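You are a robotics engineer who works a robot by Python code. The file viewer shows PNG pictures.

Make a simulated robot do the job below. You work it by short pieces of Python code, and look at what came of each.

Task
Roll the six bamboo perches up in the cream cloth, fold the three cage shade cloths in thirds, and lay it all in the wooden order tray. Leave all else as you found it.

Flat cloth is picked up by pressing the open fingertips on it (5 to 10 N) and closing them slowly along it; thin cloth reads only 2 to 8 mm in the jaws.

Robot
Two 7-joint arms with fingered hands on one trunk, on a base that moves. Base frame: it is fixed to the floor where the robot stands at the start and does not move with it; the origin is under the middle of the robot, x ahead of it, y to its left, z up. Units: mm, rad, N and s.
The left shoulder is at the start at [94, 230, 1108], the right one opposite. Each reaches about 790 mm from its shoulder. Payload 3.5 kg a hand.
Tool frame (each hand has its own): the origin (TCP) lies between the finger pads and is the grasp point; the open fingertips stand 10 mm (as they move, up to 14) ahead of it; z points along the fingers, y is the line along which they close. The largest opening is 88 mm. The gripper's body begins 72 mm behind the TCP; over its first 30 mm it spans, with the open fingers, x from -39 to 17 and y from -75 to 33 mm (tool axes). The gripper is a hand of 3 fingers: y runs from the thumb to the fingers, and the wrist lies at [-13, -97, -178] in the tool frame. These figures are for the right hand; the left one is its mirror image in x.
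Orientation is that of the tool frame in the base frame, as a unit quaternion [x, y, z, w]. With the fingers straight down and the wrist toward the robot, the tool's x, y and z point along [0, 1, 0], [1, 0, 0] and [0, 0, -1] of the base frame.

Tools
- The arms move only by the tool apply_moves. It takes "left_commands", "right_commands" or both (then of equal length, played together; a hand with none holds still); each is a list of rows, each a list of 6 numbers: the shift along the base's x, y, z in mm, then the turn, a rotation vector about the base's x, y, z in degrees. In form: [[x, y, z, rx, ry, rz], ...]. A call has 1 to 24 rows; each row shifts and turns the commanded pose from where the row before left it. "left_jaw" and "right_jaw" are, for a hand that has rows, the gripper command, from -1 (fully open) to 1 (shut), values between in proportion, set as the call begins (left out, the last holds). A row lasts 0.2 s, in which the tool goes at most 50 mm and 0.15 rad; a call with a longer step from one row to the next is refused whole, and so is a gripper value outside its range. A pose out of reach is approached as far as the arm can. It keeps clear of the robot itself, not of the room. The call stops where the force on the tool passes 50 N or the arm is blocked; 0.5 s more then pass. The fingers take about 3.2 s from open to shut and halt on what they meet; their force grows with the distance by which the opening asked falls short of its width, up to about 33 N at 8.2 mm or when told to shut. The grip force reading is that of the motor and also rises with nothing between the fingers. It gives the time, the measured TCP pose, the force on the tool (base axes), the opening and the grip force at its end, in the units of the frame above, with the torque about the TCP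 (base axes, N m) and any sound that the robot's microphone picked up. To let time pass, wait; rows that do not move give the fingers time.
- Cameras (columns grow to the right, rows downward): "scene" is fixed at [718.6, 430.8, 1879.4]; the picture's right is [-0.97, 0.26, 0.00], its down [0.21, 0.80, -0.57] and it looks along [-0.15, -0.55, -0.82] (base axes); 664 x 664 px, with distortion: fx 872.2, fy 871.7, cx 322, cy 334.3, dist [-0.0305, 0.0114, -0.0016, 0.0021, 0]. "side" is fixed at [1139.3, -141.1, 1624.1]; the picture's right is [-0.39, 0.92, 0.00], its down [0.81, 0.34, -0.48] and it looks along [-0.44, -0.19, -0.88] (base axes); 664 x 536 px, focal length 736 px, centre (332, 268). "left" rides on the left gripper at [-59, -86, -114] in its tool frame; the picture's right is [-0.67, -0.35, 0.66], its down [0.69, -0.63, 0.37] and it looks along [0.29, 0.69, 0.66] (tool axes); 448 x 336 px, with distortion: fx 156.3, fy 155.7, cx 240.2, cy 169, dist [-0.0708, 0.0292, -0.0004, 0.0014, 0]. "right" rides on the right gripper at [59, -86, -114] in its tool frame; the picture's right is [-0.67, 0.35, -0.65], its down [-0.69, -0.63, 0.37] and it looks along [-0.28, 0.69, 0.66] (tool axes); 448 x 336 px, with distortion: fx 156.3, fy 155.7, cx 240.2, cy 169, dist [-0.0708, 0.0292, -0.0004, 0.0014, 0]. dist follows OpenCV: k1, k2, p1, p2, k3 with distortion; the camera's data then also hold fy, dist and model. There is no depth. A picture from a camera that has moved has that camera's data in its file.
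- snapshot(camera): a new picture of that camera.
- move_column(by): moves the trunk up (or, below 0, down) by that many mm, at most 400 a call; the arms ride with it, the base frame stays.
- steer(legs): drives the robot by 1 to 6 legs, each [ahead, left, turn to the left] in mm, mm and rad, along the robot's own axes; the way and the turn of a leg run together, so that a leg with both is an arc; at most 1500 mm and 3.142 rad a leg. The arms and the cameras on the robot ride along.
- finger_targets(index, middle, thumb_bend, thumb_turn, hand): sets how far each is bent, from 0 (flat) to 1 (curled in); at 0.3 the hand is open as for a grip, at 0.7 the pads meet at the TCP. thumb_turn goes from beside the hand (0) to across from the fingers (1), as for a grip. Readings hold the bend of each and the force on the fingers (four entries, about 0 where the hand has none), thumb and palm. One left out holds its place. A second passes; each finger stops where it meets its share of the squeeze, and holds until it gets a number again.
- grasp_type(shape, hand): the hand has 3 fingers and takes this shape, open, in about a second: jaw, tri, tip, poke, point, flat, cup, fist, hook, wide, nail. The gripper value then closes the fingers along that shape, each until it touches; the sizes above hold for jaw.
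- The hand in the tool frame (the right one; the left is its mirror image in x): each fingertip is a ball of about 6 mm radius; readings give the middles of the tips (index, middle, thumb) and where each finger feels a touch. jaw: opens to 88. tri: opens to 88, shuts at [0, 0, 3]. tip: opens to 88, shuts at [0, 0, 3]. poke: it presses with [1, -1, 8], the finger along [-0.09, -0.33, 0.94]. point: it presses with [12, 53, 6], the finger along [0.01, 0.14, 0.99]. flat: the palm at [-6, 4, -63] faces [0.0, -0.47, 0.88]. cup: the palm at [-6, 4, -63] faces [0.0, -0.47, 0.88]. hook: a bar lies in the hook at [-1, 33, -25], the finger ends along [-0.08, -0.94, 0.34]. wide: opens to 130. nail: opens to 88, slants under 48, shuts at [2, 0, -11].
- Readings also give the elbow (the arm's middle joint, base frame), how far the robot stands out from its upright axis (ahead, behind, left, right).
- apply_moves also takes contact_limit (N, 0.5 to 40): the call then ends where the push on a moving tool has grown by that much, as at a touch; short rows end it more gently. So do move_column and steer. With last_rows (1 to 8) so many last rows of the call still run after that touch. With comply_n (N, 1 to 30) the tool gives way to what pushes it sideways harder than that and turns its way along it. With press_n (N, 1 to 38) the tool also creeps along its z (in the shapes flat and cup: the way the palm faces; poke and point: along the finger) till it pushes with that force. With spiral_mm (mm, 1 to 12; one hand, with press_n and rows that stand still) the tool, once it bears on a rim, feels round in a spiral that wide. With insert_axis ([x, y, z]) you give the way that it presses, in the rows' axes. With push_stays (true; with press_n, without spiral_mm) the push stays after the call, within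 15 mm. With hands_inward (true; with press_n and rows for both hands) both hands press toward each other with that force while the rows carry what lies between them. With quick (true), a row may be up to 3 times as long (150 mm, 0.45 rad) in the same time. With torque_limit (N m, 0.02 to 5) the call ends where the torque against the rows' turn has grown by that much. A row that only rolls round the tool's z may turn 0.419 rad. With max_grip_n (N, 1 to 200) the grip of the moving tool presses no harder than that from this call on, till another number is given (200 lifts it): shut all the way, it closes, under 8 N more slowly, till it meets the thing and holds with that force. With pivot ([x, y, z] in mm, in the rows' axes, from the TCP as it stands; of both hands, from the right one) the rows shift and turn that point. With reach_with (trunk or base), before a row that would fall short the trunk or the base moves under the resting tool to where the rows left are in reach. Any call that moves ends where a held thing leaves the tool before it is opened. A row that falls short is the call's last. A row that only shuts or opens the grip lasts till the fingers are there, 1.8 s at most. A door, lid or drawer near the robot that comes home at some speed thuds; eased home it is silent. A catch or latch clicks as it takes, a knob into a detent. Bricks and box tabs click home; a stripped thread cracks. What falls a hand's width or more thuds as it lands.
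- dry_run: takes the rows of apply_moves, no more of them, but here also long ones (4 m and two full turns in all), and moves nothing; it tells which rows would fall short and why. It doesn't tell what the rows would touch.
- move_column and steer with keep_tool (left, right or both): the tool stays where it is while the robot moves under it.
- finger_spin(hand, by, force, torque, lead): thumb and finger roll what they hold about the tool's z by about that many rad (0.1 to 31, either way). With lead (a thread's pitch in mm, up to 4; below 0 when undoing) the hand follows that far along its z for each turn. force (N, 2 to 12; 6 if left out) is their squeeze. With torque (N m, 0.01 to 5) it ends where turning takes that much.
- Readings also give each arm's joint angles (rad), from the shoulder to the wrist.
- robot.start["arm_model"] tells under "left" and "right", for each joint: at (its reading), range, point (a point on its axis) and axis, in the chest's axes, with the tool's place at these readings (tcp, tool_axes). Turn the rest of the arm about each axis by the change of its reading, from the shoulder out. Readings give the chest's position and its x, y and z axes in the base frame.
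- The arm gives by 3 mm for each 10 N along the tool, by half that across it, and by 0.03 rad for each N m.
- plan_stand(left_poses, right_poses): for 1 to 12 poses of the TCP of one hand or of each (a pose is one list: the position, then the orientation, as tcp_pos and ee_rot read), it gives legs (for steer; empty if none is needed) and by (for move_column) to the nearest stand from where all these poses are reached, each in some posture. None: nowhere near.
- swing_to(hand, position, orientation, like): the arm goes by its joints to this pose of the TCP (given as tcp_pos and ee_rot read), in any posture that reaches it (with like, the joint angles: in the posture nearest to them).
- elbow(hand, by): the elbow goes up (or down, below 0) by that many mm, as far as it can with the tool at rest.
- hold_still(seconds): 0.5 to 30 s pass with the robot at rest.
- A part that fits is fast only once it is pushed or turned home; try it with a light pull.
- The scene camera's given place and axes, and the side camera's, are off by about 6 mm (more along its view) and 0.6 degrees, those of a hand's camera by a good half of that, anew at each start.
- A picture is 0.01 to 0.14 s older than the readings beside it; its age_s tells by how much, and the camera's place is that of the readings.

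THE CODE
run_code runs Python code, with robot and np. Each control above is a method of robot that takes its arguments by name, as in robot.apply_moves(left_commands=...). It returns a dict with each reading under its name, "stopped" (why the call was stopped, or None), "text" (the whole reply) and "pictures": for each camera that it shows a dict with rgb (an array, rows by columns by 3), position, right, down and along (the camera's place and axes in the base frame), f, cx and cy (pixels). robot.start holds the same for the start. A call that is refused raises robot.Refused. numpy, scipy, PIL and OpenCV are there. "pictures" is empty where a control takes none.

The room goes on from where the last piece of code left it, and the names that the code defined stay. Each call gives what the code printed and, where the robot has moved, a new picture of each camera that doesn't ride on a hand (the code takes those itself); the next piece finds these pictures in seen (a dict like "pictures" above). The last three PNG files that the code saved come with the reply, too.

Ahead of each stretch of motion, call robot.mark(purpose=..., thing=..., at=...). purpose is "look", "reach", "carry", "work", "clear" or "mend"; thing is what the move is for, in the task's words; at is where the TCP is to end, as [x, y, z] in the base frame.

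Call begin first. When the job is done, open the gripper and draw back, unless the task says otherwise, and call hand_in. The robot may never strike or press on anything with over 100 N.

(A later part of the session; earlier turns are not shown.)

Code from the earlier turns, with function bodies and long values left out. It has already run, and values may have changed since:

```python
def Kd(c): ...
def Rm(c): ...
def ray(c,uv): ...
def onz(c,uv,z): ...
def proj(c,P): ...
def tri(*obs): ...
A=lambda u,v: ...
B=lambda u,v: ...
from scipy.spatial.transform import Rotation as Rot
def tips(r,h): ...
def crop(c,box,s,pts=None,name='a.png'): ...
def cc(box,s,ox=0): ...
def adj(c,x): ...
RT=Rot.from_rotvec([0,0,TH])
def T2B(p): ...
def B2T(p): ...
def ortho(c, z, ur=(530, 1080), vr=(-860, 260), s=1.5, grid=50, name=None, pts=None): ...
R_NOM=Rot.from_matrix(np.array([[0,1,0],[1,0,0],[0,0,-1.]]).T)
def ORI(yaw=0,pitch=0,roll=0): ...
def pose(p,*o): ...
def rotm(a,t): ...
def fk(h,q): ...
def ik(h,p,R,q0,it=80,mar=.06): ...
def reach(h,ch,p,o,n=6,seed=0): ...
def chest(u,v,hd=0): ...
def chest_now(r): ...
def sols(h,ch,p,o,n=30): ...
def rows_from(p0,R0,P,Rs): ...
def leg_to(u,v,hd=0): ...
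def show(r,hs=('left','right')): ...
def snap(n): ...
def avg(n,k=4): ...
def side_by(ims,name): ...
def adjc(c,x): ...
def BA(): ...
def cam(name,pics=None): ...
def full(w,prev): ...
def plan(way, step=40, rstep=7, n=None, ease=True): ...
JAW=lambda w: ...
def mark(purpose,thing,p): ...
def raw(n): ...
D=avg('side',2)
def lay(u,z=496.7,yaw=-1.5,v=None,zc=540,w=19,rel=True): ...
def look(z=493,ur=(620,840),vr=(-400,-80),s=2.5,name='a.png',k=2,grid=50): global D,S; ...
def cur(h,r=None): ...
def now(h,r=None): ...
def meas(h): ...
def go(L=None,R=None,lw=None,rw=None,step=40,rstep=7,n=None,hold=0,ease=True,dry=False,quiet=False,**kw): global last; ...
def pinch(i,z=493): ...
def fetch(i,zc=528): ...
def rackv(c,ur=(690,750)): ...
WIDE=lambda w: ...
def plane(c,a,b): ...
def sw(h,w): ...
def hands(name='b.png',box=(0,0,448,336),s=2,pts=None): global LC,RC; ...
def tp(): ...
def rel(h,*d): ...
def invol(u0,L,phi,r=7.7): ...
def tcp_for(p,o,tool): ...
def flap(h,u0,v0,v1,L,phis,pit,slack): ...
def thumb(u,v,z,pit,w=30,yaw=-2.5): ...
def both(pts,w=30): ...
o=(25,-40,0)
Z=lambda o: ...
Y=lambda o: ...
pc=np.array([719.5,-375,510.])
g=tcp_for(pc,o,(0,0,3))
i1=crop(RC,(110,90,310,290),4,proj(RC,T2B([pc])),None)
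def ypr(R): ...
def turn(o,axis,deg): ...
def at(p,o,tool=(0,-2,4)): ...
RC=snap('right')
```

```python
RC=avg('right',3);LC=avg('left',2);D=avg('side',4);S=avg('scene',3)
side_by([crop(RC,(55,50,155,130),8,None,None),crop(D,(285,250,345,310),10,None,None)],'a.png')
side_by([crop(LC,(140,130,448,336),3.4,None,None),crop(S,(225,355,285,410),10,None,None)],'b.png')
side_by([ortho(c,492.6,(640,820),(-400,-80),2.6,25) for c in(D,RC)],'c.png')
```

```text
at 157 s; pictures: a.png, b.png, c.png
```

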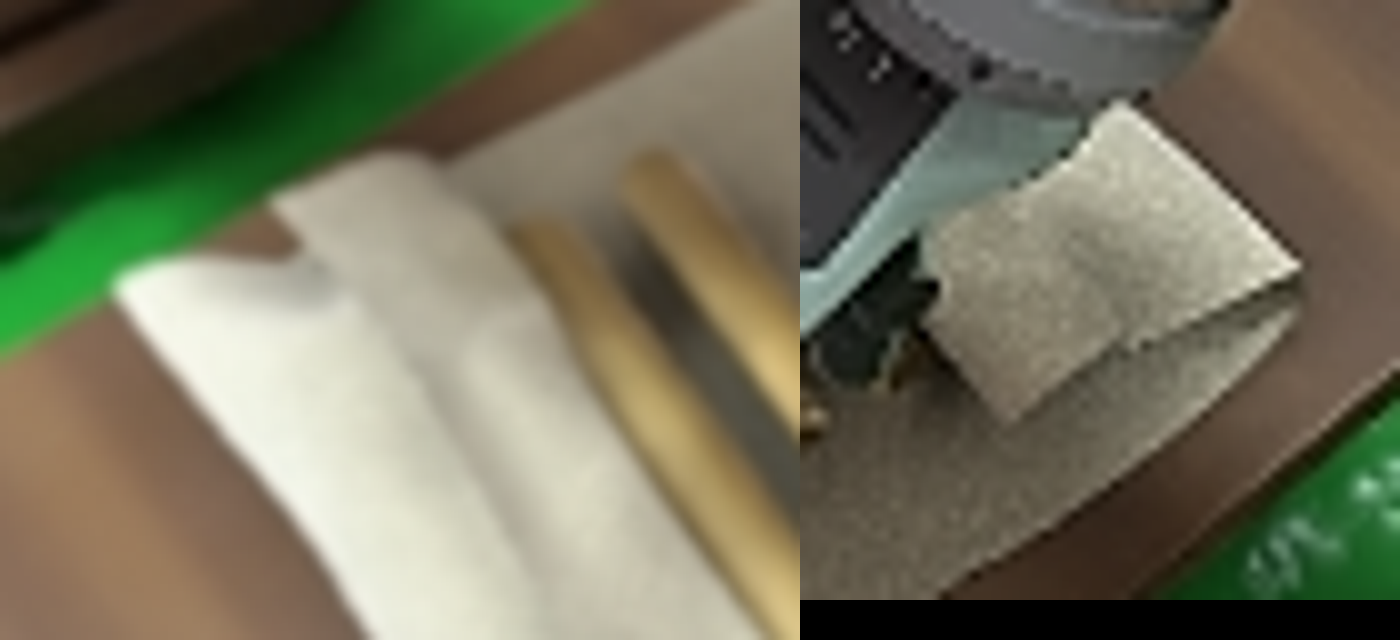

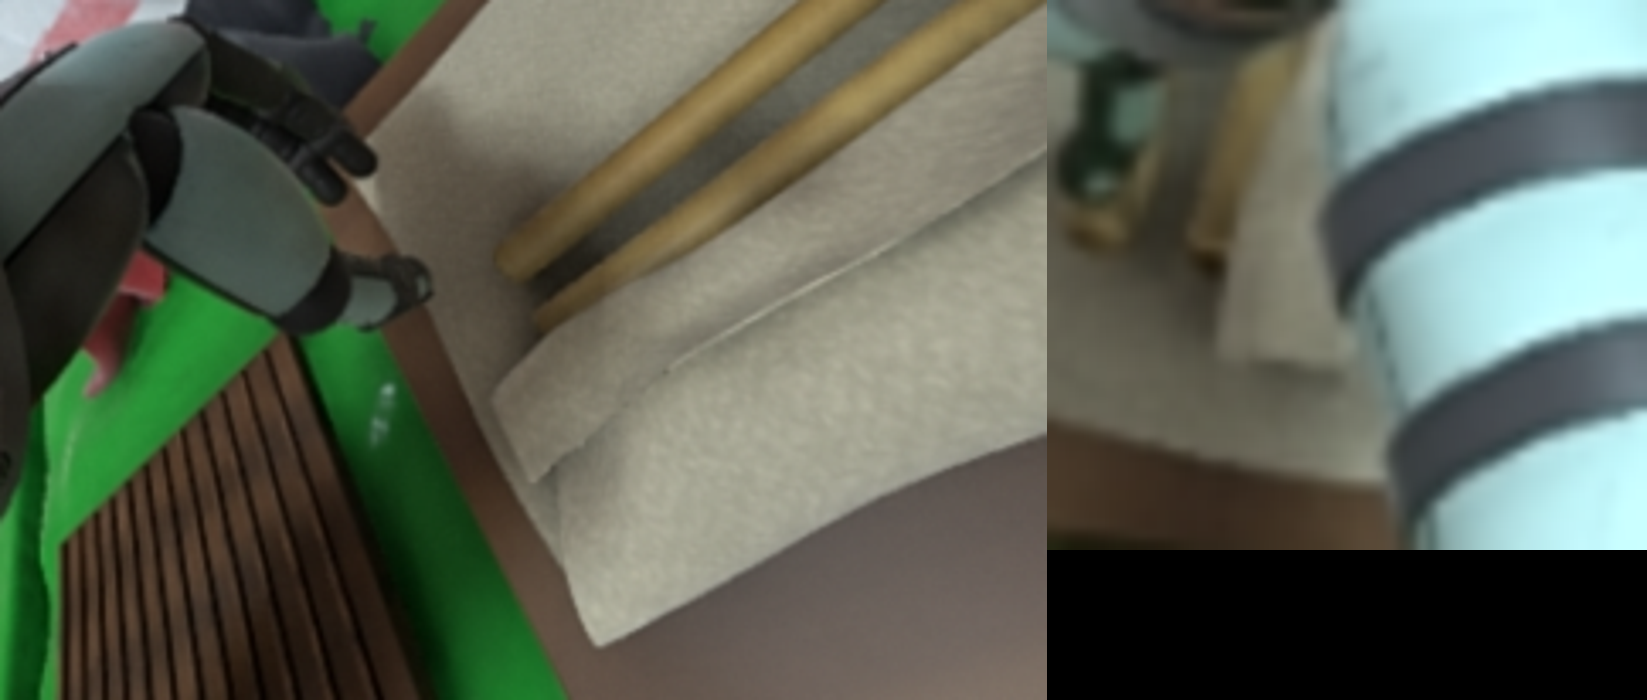

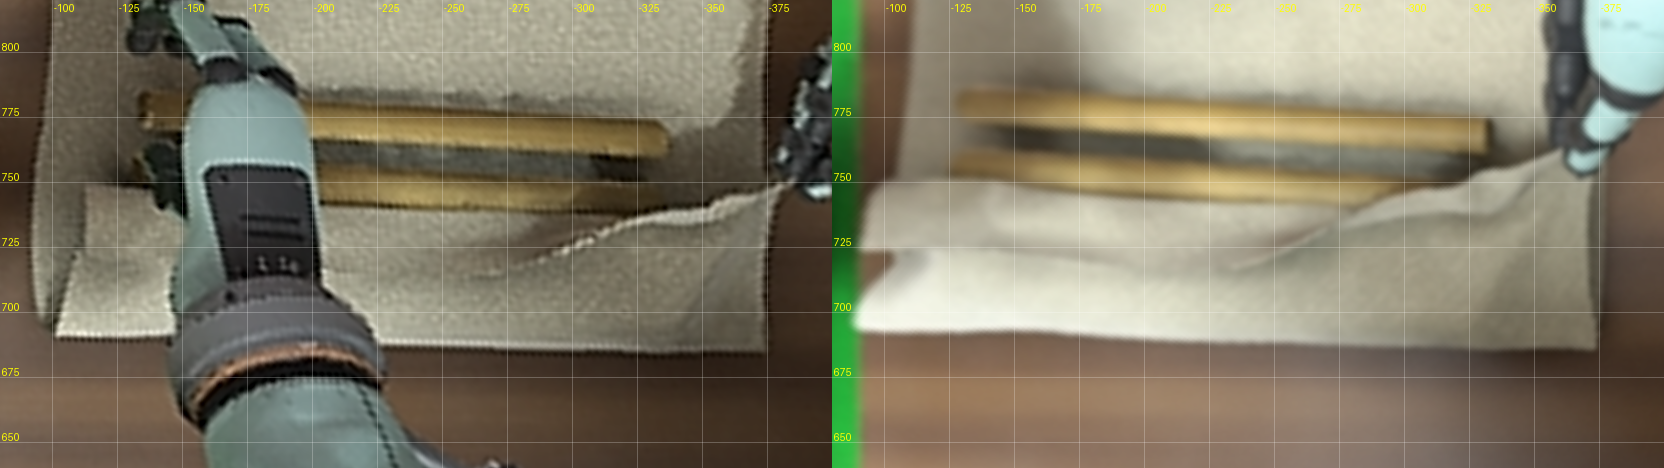

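```python
fl=cc((140,130),3.4);fr=cc((55,50),8);fd=cc((285,250),10,800);fs=cc((225,355),10,1047)
for nme,ob in {'Lhem':[(LC,fl(534,484)),(RC,fr(268,200)),(D,fd(1125,345))],'Lfold':[(LC,fl(491,398)),(D,fd(1012,425)),(S,fs(1220,355))],'crease':[(LC,fl(598,648)),(RC,fr(112,286)),(D,fd(1305,267))]}.items():
    p,e=tri(*ob);print(nme,B2T(p),np.round(e,1))
hc=B2T(tri((LC,fl(534,484)),(RC,fr(268,200)),(D,fd(1125,345)))[0])
oL=(-30,-40,0);pcl=hc+[6,-6,0];g=tcp_for(pcl,oL,(0,0,3))
mark('mend','cream cloth',g)
Lw=[(750,-105,545,-15,-18,0),(*(g-28*Z(oL)),*oL)]
go(L=Lw,dry=True)
go(L=Lw,lw=20,step=22,rstep=6);tp()
LC=avg('left',2);RC=avg('right',2);side_by([crop(LC,(180,110,380,290),4.5,proj(LC,T2B([pcl,hc])),None),crop(RC,(30,0,170,130),6,proj(RC,T2B([pcl,hc])),None)],'b.png')
```

```text
Lhem [ 725.6 -108.2  502.1] [2.6 2.  1.4]
Lfold [ 749.2 -110.9  496.9] [0.8 0.5 0.3]
crease [693.4 -99.4 498.2] [2.2 2.5 1.2]
8 every row is in reach
left fingertips at the last pose, as now bent (base frame): [[620.0, -398.0, 536.0], [631.0, -389.0, 536.0], [604.0, -368.0, 509.0]]
L T [ 713.8 -103.6  525. ] ypr [-29.6 -40.   -0.5] F [ 0.  -0.1 -1.3] w 18.8 g 0.0 ff [0.1, 0.1, 0.0, 0.0, 0.1, 0.0]
t 159.0
l [[-5.2, 16.4, 3.3], [9.1, 16.1, 3.4], [0.2, -17.4, 3.1]] None None
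r [[4.0, 1.1, 2.7], [-7.6, -0.7, 3.7], [0.2, -4.8, 3.7]] None None
at 159 s; pictures: scene, side, b.png
```

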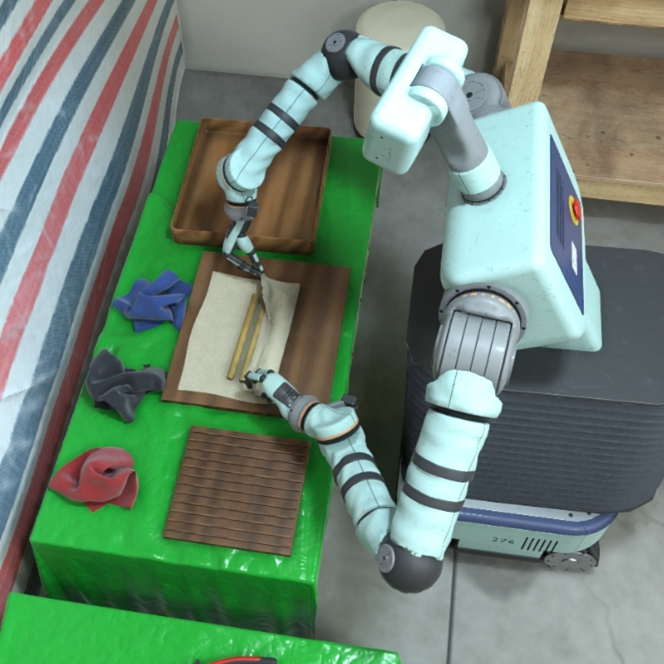

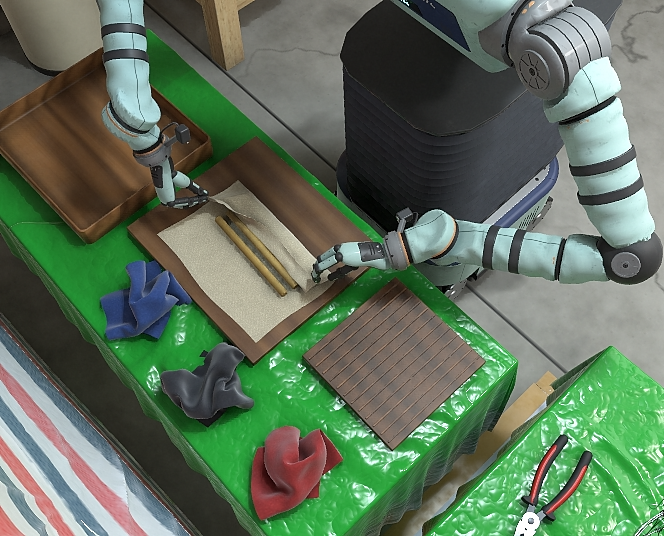

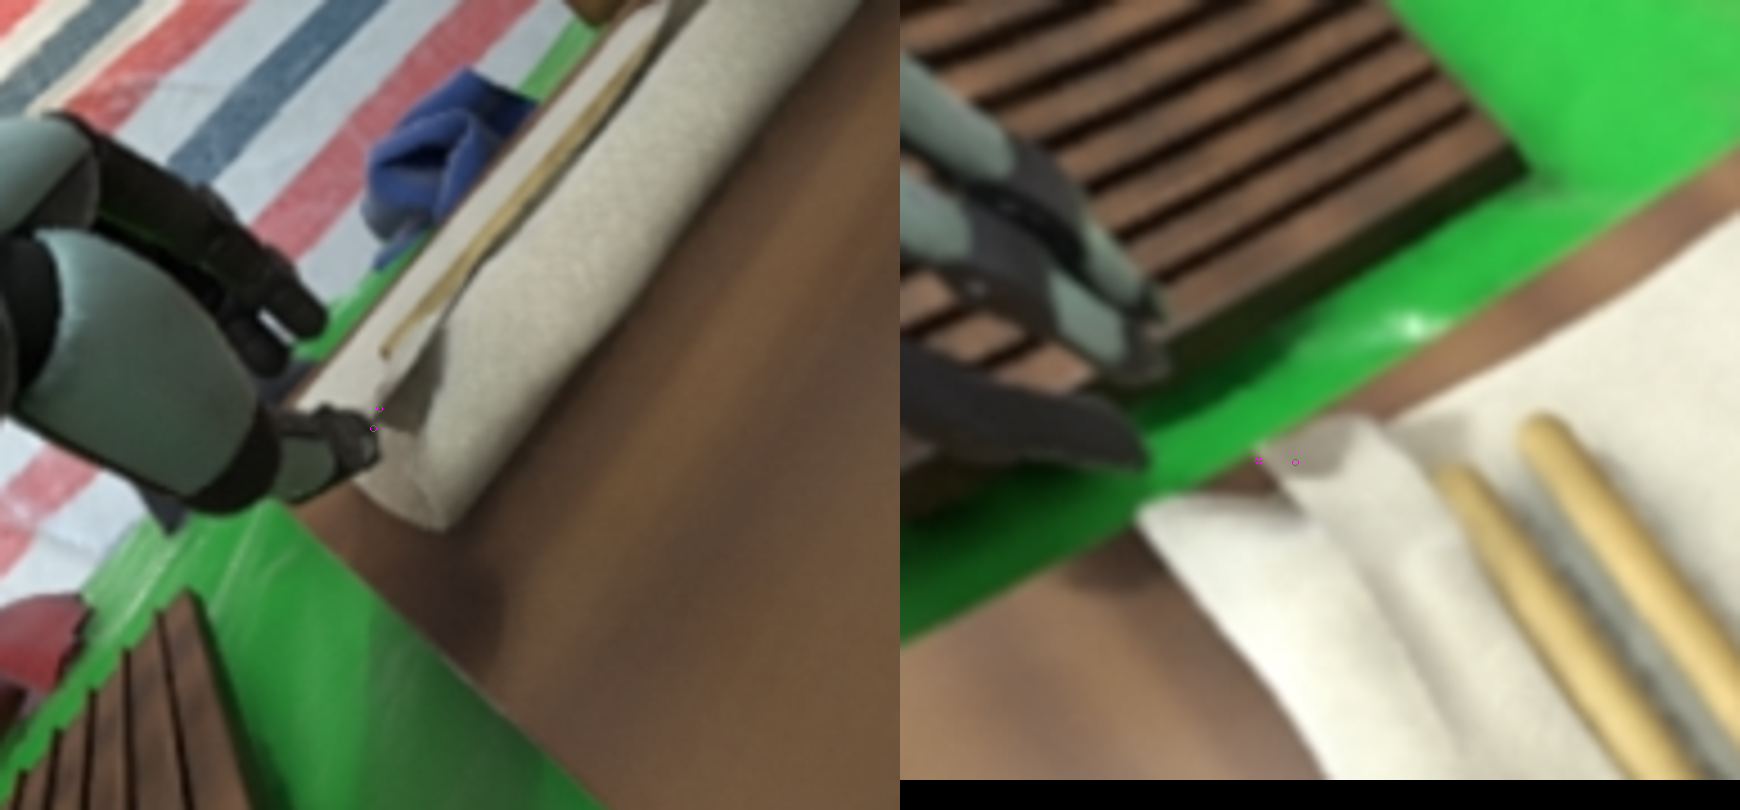

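```python
oL=(-12,-40,0);pcl=np.array([732,-119,504.3]);g=tcp_for(pcl,oL,(0,0,3))
go(L=[(*(g-16*Z(oL)),*oL),(*g,*oL)],step=7,rstep=6)
LC=snap('left');RC=snap('right');i1=crop(LC,(200,140,330,260),4,None,None);i2=crop(RC,(40,30,140,120),4,None,None)
go(L=[(*g,*oL)],lw=0,n=1,hold=4,ease=False,max_grip_n=8);tp()
LC=snap('left');RC=snap('right');side_by([i1,i2,crop(LC,(200,140,330,260),4,None,None),crop(RC,(40,30,140,120),4,None,None)],'b.png')
```

```text
L T [ 729.7 -118.4  505.9] ypr [-12.  -39.9   0. ] F [-0.2  0.1 -0.4] w 19.0 g 0.1 ff [0.0, 0.0, 0.1, 0.0, 0.1, 0.0]
t 160.8
L T [ 729.8 -118.4  505.7] ypr [-12.  -39.9   0. ] F [-3.4  2.  -1.3] w 0.0 g 8.1 ff [0.1, 0.0, 0.0, 0.0, 0.0, 0.1]
t 163.2
l [[-5.1, 2.8, 4.1], [9.2, -3.0, 2.8], [2.1, -3.5, 3.6]] None [0.27, 0.19, -0.7]
r [[4.0, 1.1, 2.7], [-7.6, -0.7, 3.7], [0.2, -4.8, 3.7]] None [-0.62, -0.82, 0.93]
at 164 s; pictures: scene, side, b.png
```

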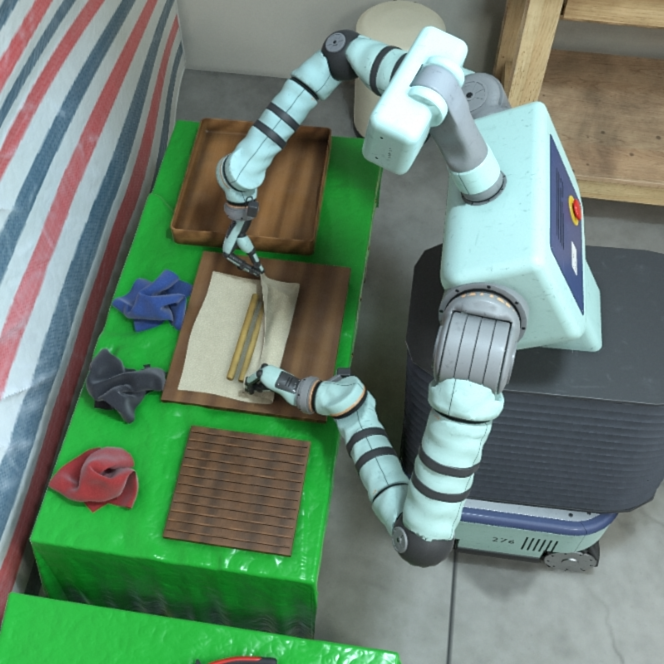

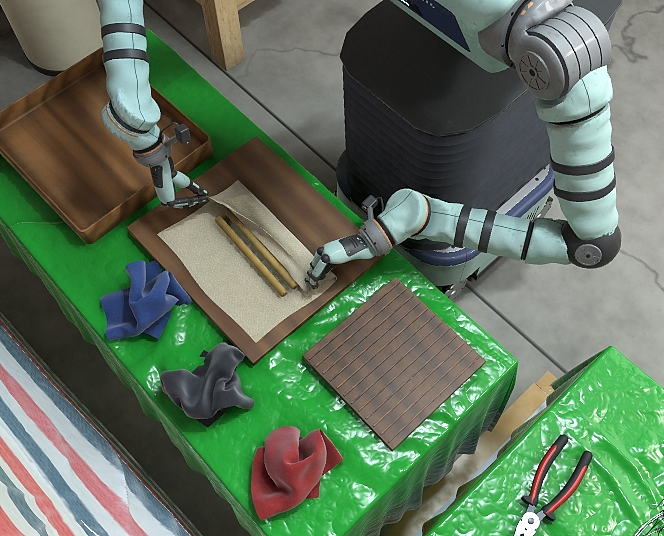

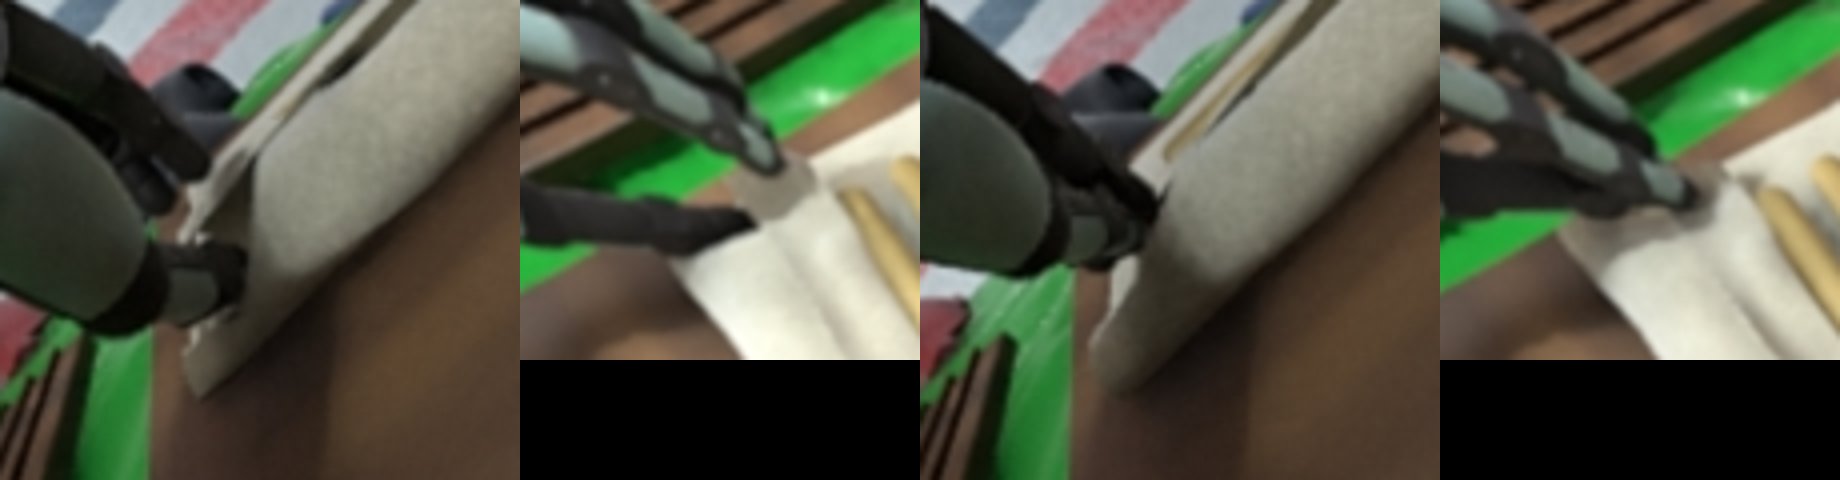

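```python
go(L=[at((735,-119,518),turn(oL,(0,1,0),18)),at((749,-119,526),turn(oL,(0,1,0),45)),at((764,-119,521),turn(oL,(0,1,0),72))],step=6,rstep=5.5)
look(500,(640,820),(-420,-80),2.4,grid=25,k=2)
hands(box=(140,0,448,336),s=2.8)
```

```text
L T [ 767.5 -118.2  522. ] ypr [-10.5  31.1 -13.1] F [0.  0.7 0. ] w 0.0 g 7.9 ff [0.0, 0.1, 0.1, 0.0, 0.0, 0.0]
t 167.0
at 167 s; pictures: scene, side, a.png, b.png
```

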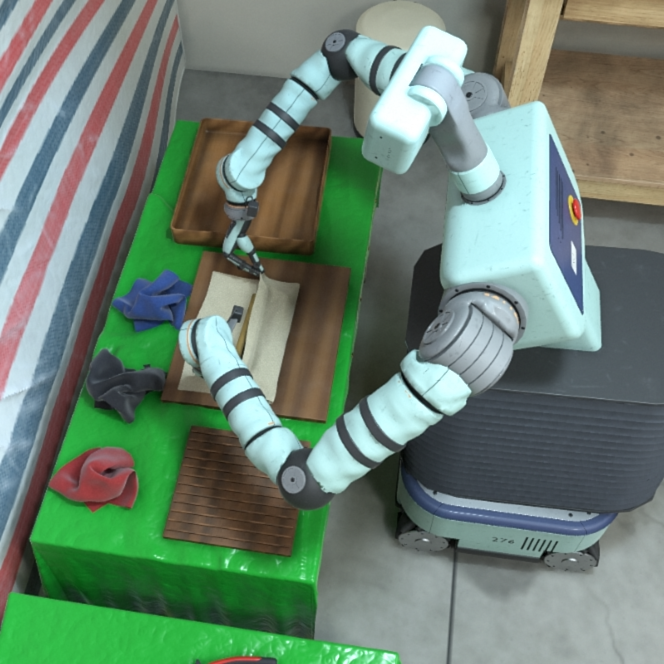

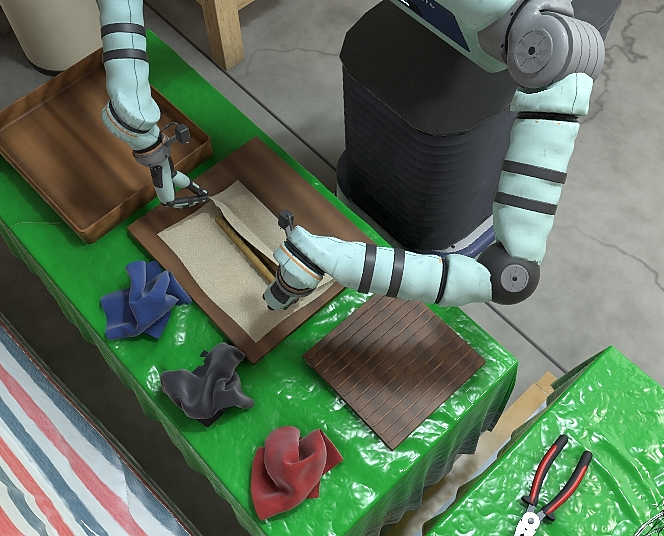

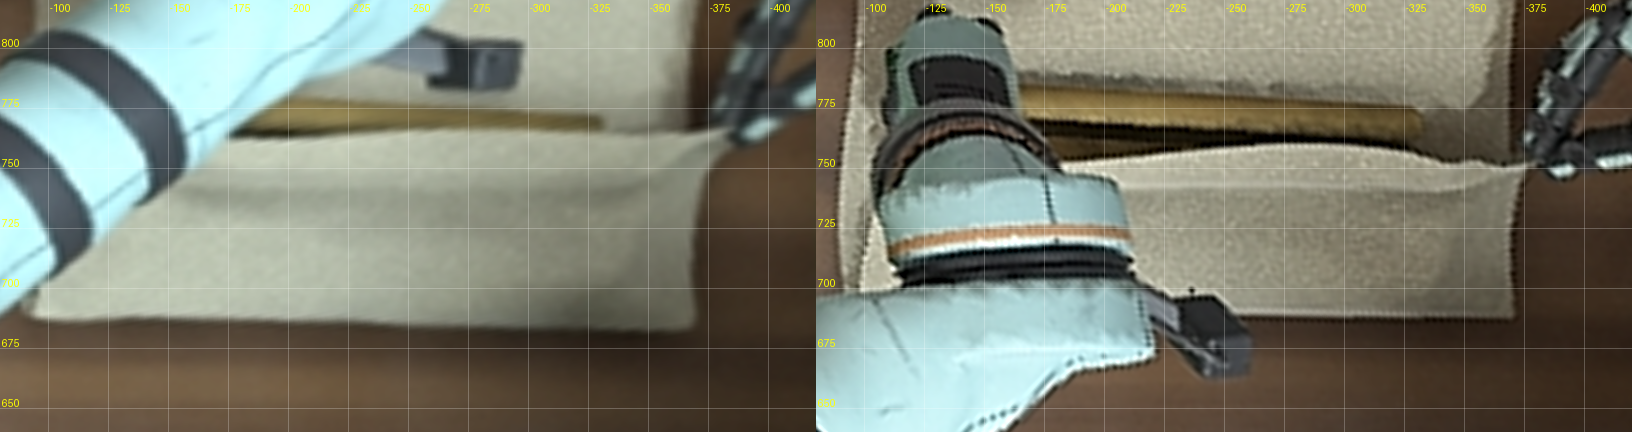

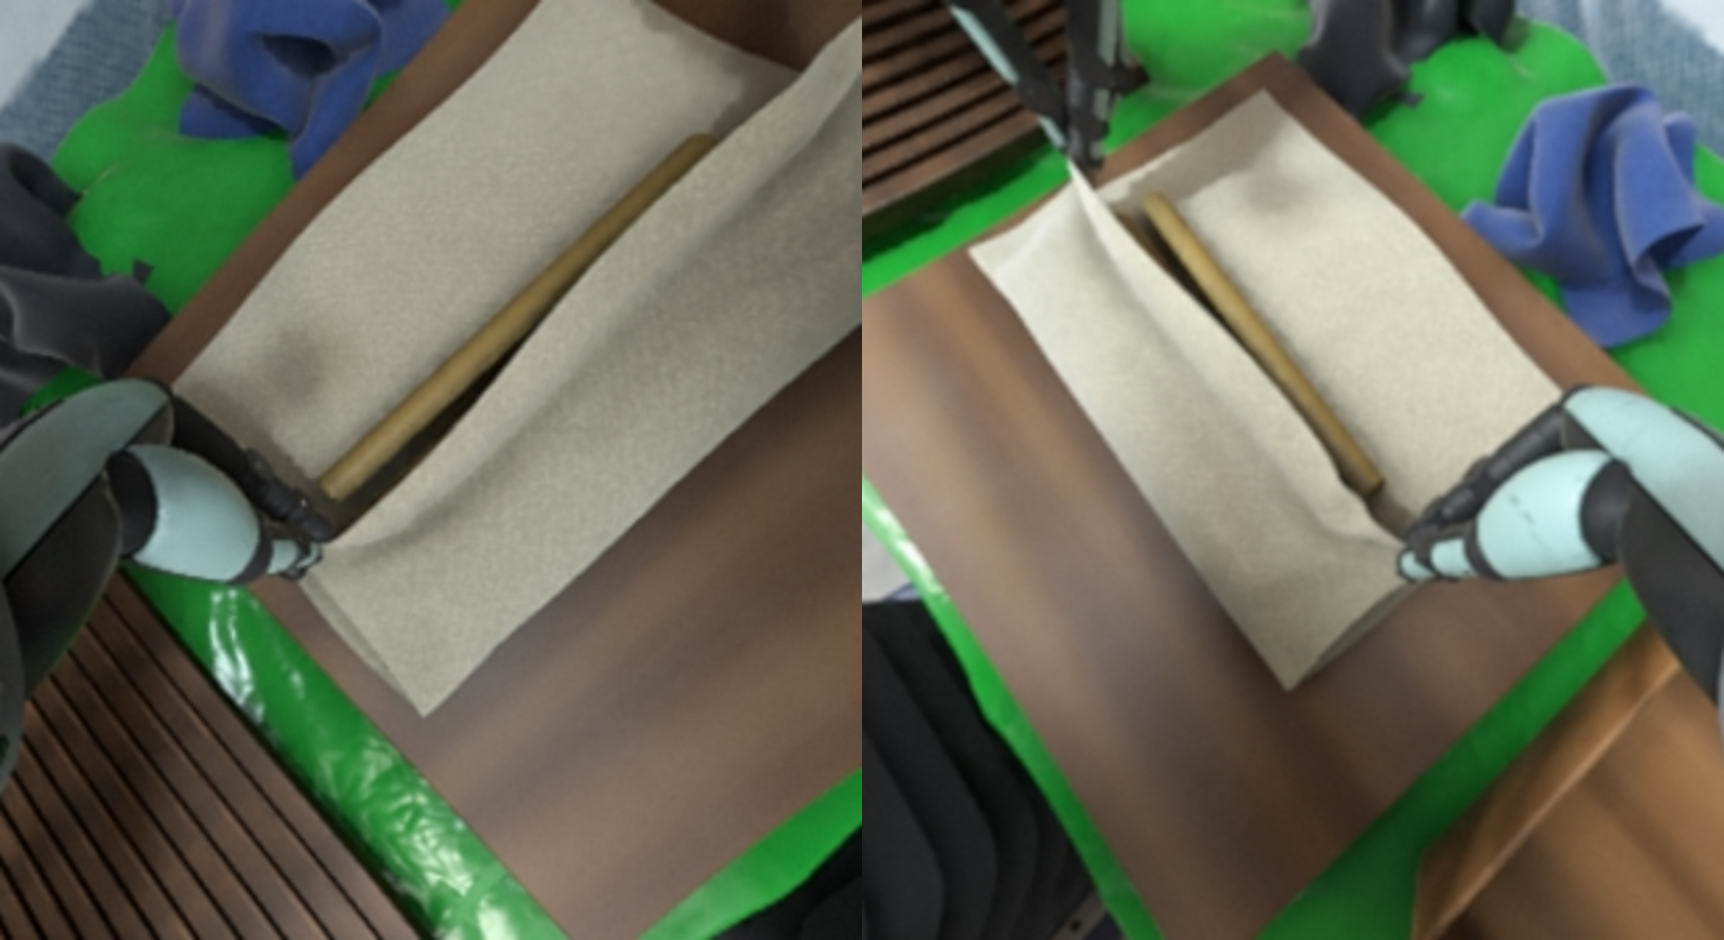

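```python
def arc(h,u0,v,L,phis,os):
    out=[]
    for f,o_ in zip(phis,os):
        u,z=invol(u0,L,f);out.append(at((u,v,z),o_))
    return out
print(invol(703,98,165),invol(693,98,160))
Lw=arc('left',703,-119,92,[140,115,85,52],[(-12,20,-10),(-14,8,-6),(-18,-5,0),(-22,-15,0)])
Rw=arc('right',693,-370,93,[140,118,97,78],[(22,24,24),(22,14,18),(22,6,12),(22,0,8)])
print(np.array(Lw),np.array(Rw),[sw('right',w)[1] for w in Rw],[sw('left',w)[1] for w in Lw])
mark('mend','bamboo perch',Lw[-1])
go(L=Lw,R=Rw,dry=True)
```

```text
[767.7 528.1] [756.1 533.3]
[[ 753.7 -119.   551.7  -12.    20.   -10. ]
 [ 730.9 -119.2  568.9  -14.     8.    -6. ]
 [ 689.9 -119.5  576.4  -18.    -5.     0. ]
 [ 645.4 -119.3  559.2  -22.   -15.     0. ]] [[ 744.8 -370.3  551.8   22.    24.    24. ]
 [ 725.5 -370.1  567.5   22.    14.    18. ]
 [ 697.6 -369.9  576.6   22.     6.    12. ]
 [ 670.4 -369.8  575.7   22.     0.     8. ]] [399, 344, 291, 254] [383, 324, 261, 237]
9 every row is in reach
left fingertips at the last pose, as now bent (base frame): [[542.0, -373.0, 555.0], [550.0, -358.0, 554.0], [546.0, -365.0, 556.0]]
right fingertips at the last pose, as now bent (base frame): [[467.0, -604.0, 574.0], [465.0, -615.0, 571.0], [461.0, -607.0, 572.0]]
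at 167 s; pictures: scene, side
```

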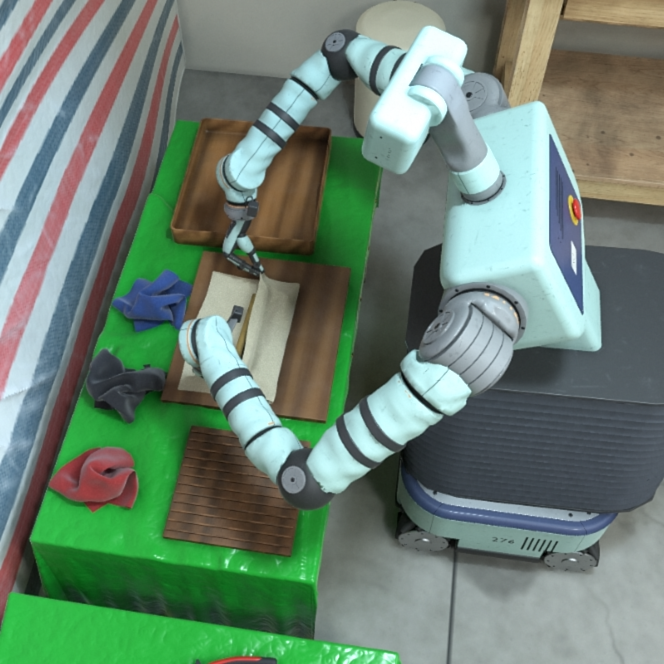

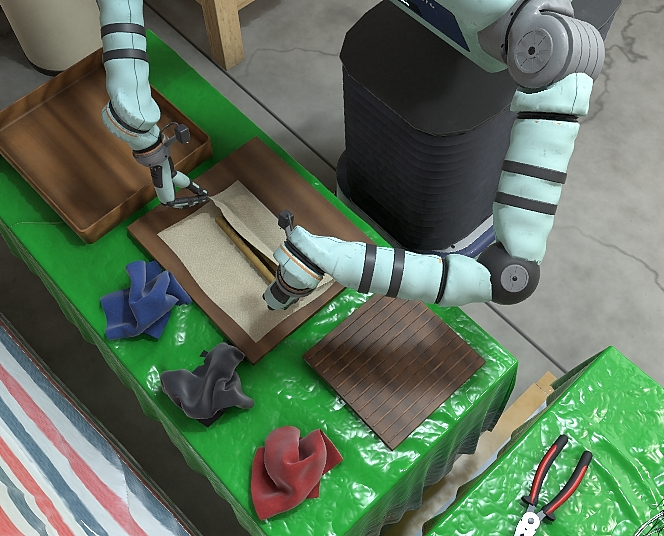

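```python
Lw=arc('left',703,-119,87,[140,115,85,52],[(-11,20,-10),(-11,10,-6),(-11,0,0),(-10,-6,0)])
Rw=arc('right',693,-370,91,[140,118,97,78],[(22,24,24),(22,14,18),(22,6,12),(22,0,8)])
print([sw('right',w)[1] for w in Rw],[sw('left',w)[1] for w in Lw])
go(L=Lw,R=Rw,step=14,rstep=5)
look(492.6,(600,820),(-420,-80),2.4,grid=25,k=3)
hands(box=(140,0,448,336),s=2.8)
```

```text
[398, 344, 292, 255] [380, 328, 273, 246]
L T [ 649.  -118.5  553.8] ypr [-10.3  -6.    0.2] F [ 0.1 -0.2  0.6] w 0.0 g 7.4 ff [0.0, 0.1, 0.0, 0.0, 0.0, 0.1]
R T [ 670.9 -370.8  574.1] ypr [21.8  0.1  7.9] F [ 2.7 -0.2  1.1] w 0.0 g 8.2 ff [0.0, 0.0, 0.0, 0.0, 0.0, 0.0]
t 170.2
at 170 s; pictures: scene, side, a.png, b.png
```

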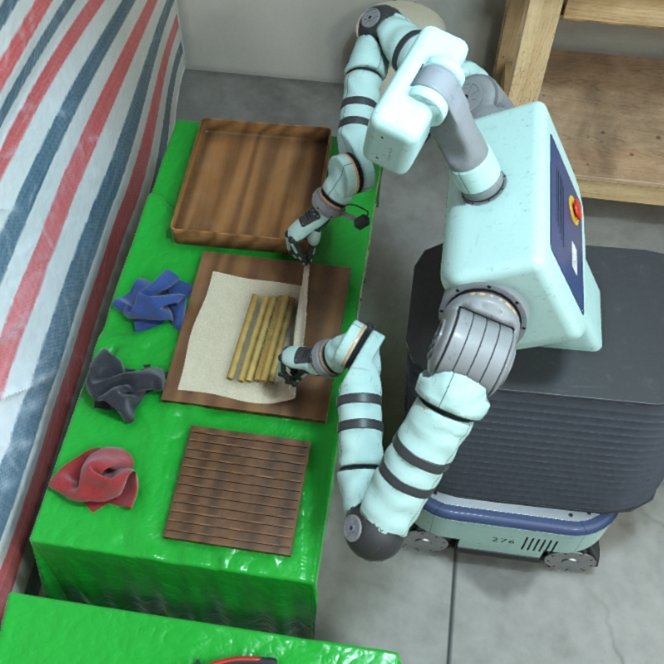

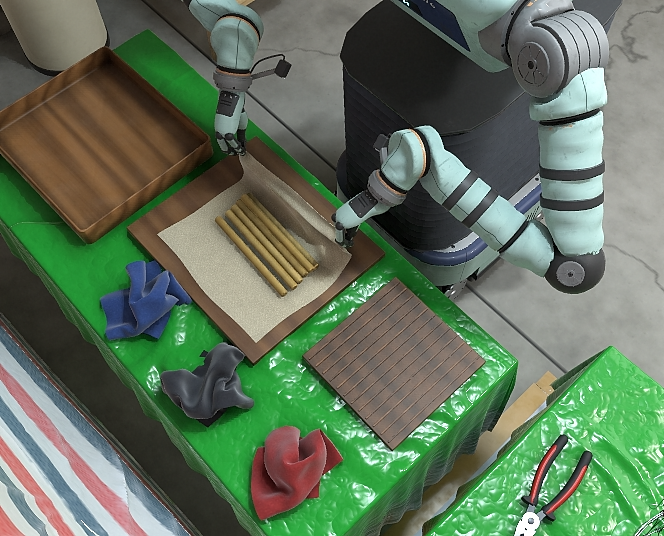

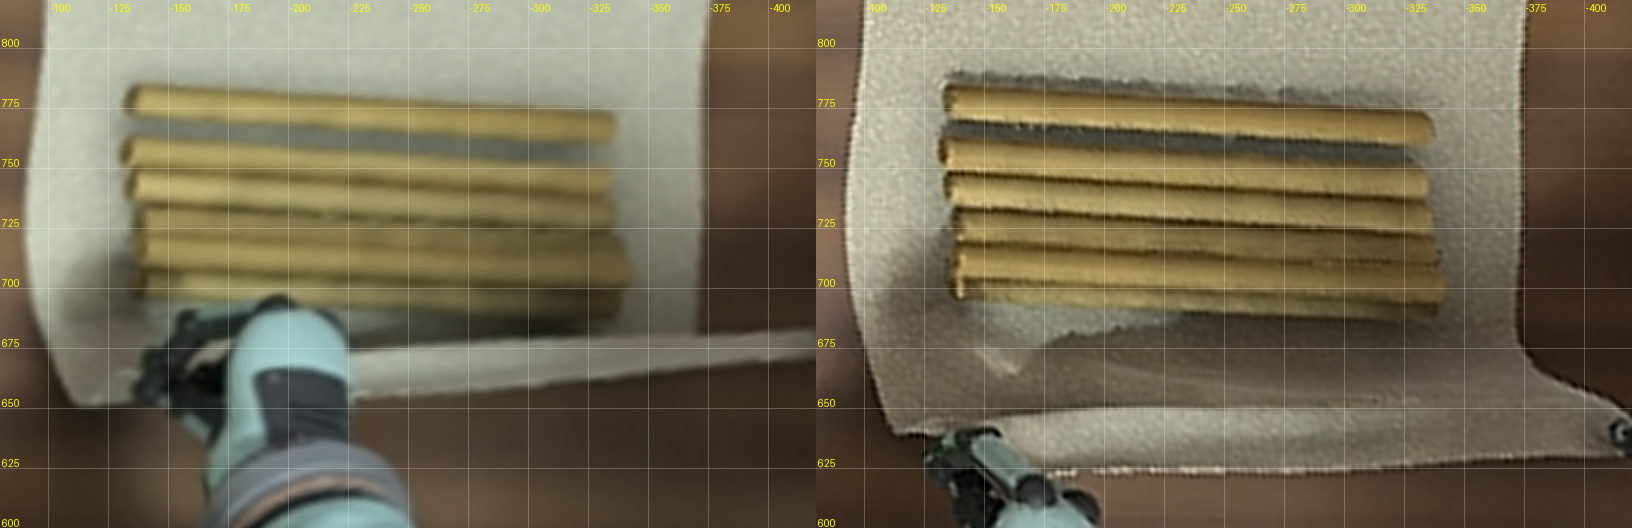

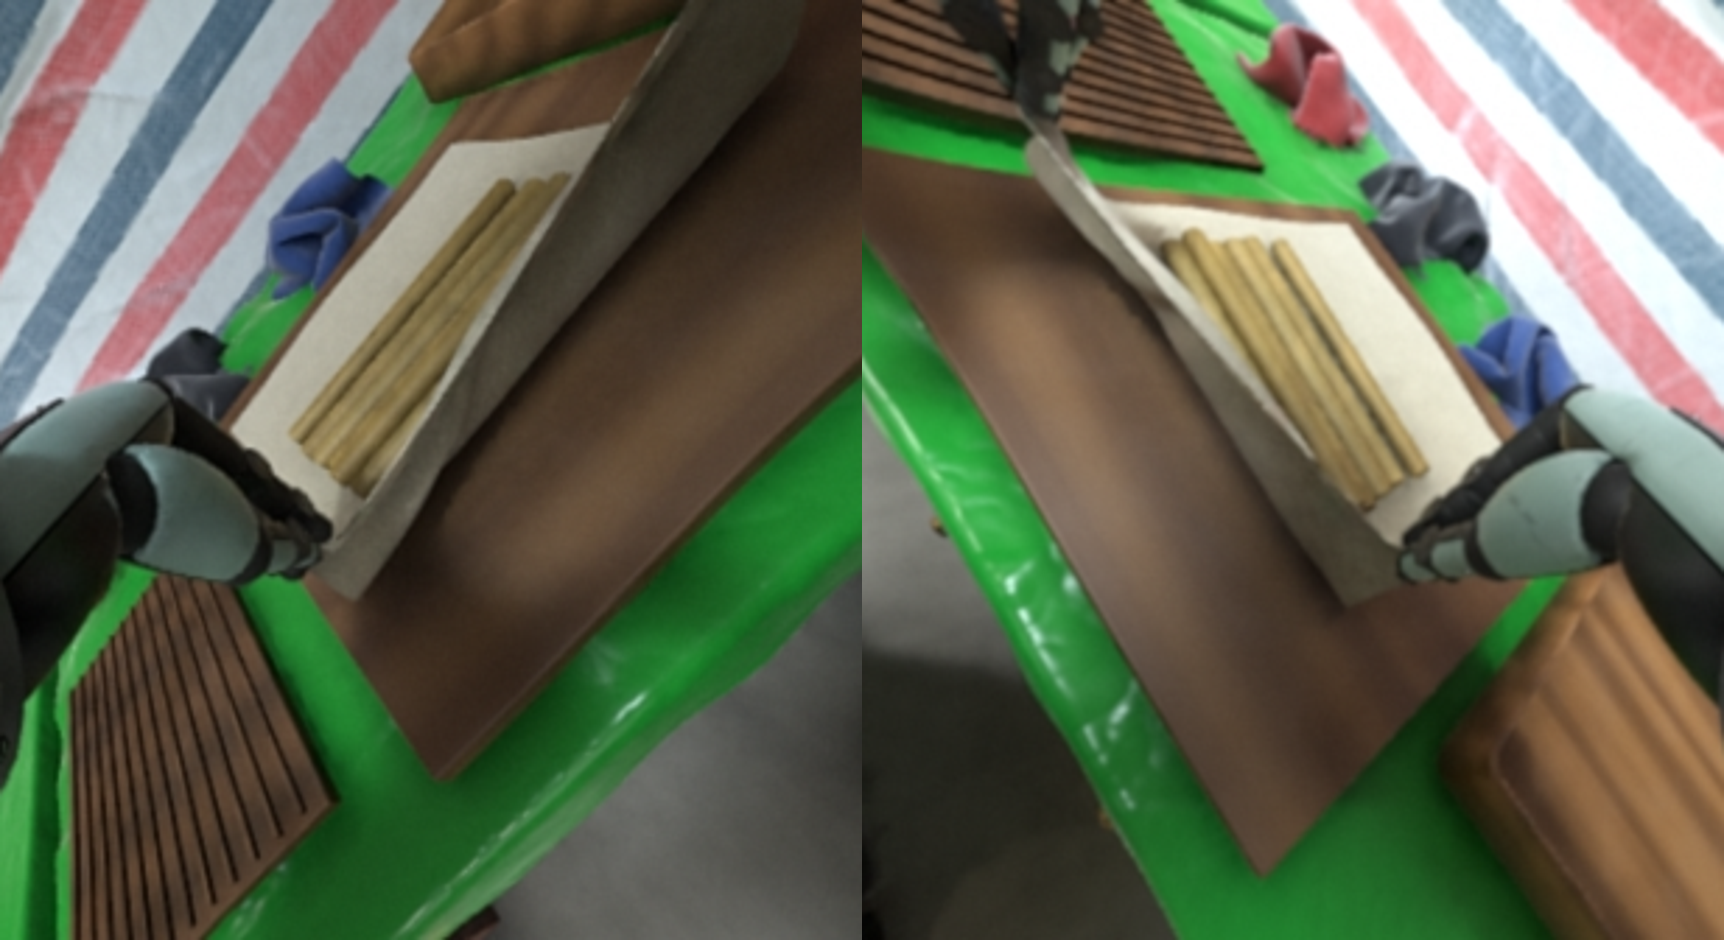

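```python
mark('mend','bamboo perches',(720.5,-228,498))
go(L=[rel('left',0,0,2)],lw=20,n=3,ease=False,quiet=True)
go(L=[(660,-118,575,-8,-3,0),(705,-175,575,-4,0,0),(721,-228,540,-3.2,0,0),(721,-228,520,-3.2,0,0)],lw=69,step=22);tp()
look(492.6,(580,820),(-420,-60),2.3,grid=25,k=2)
hands(box=(140,0,448,336),s=2.8)
```

```text
L T [ 720.4 -227.3  518.7] ypr [-3.4 -0.1 -0.1] F [1.  0.5 0.6] w 69.4 g 0.1 ff [0.0, 0.1, 0.1, 0.0, 0.0, 0.1]
t 174.4
l [[-5.5, 41.7, 4.2], [9.2, 40.6, 3.3], [0.2, -41.1, 3.6]] None None
r [[4.0, 1.1, 2.7], [-7.6, -0.7, 3.7], [-0.3, -6.1, 4.0]] None None
at 174 s; pictures: scene, side, a.png, b.png
```

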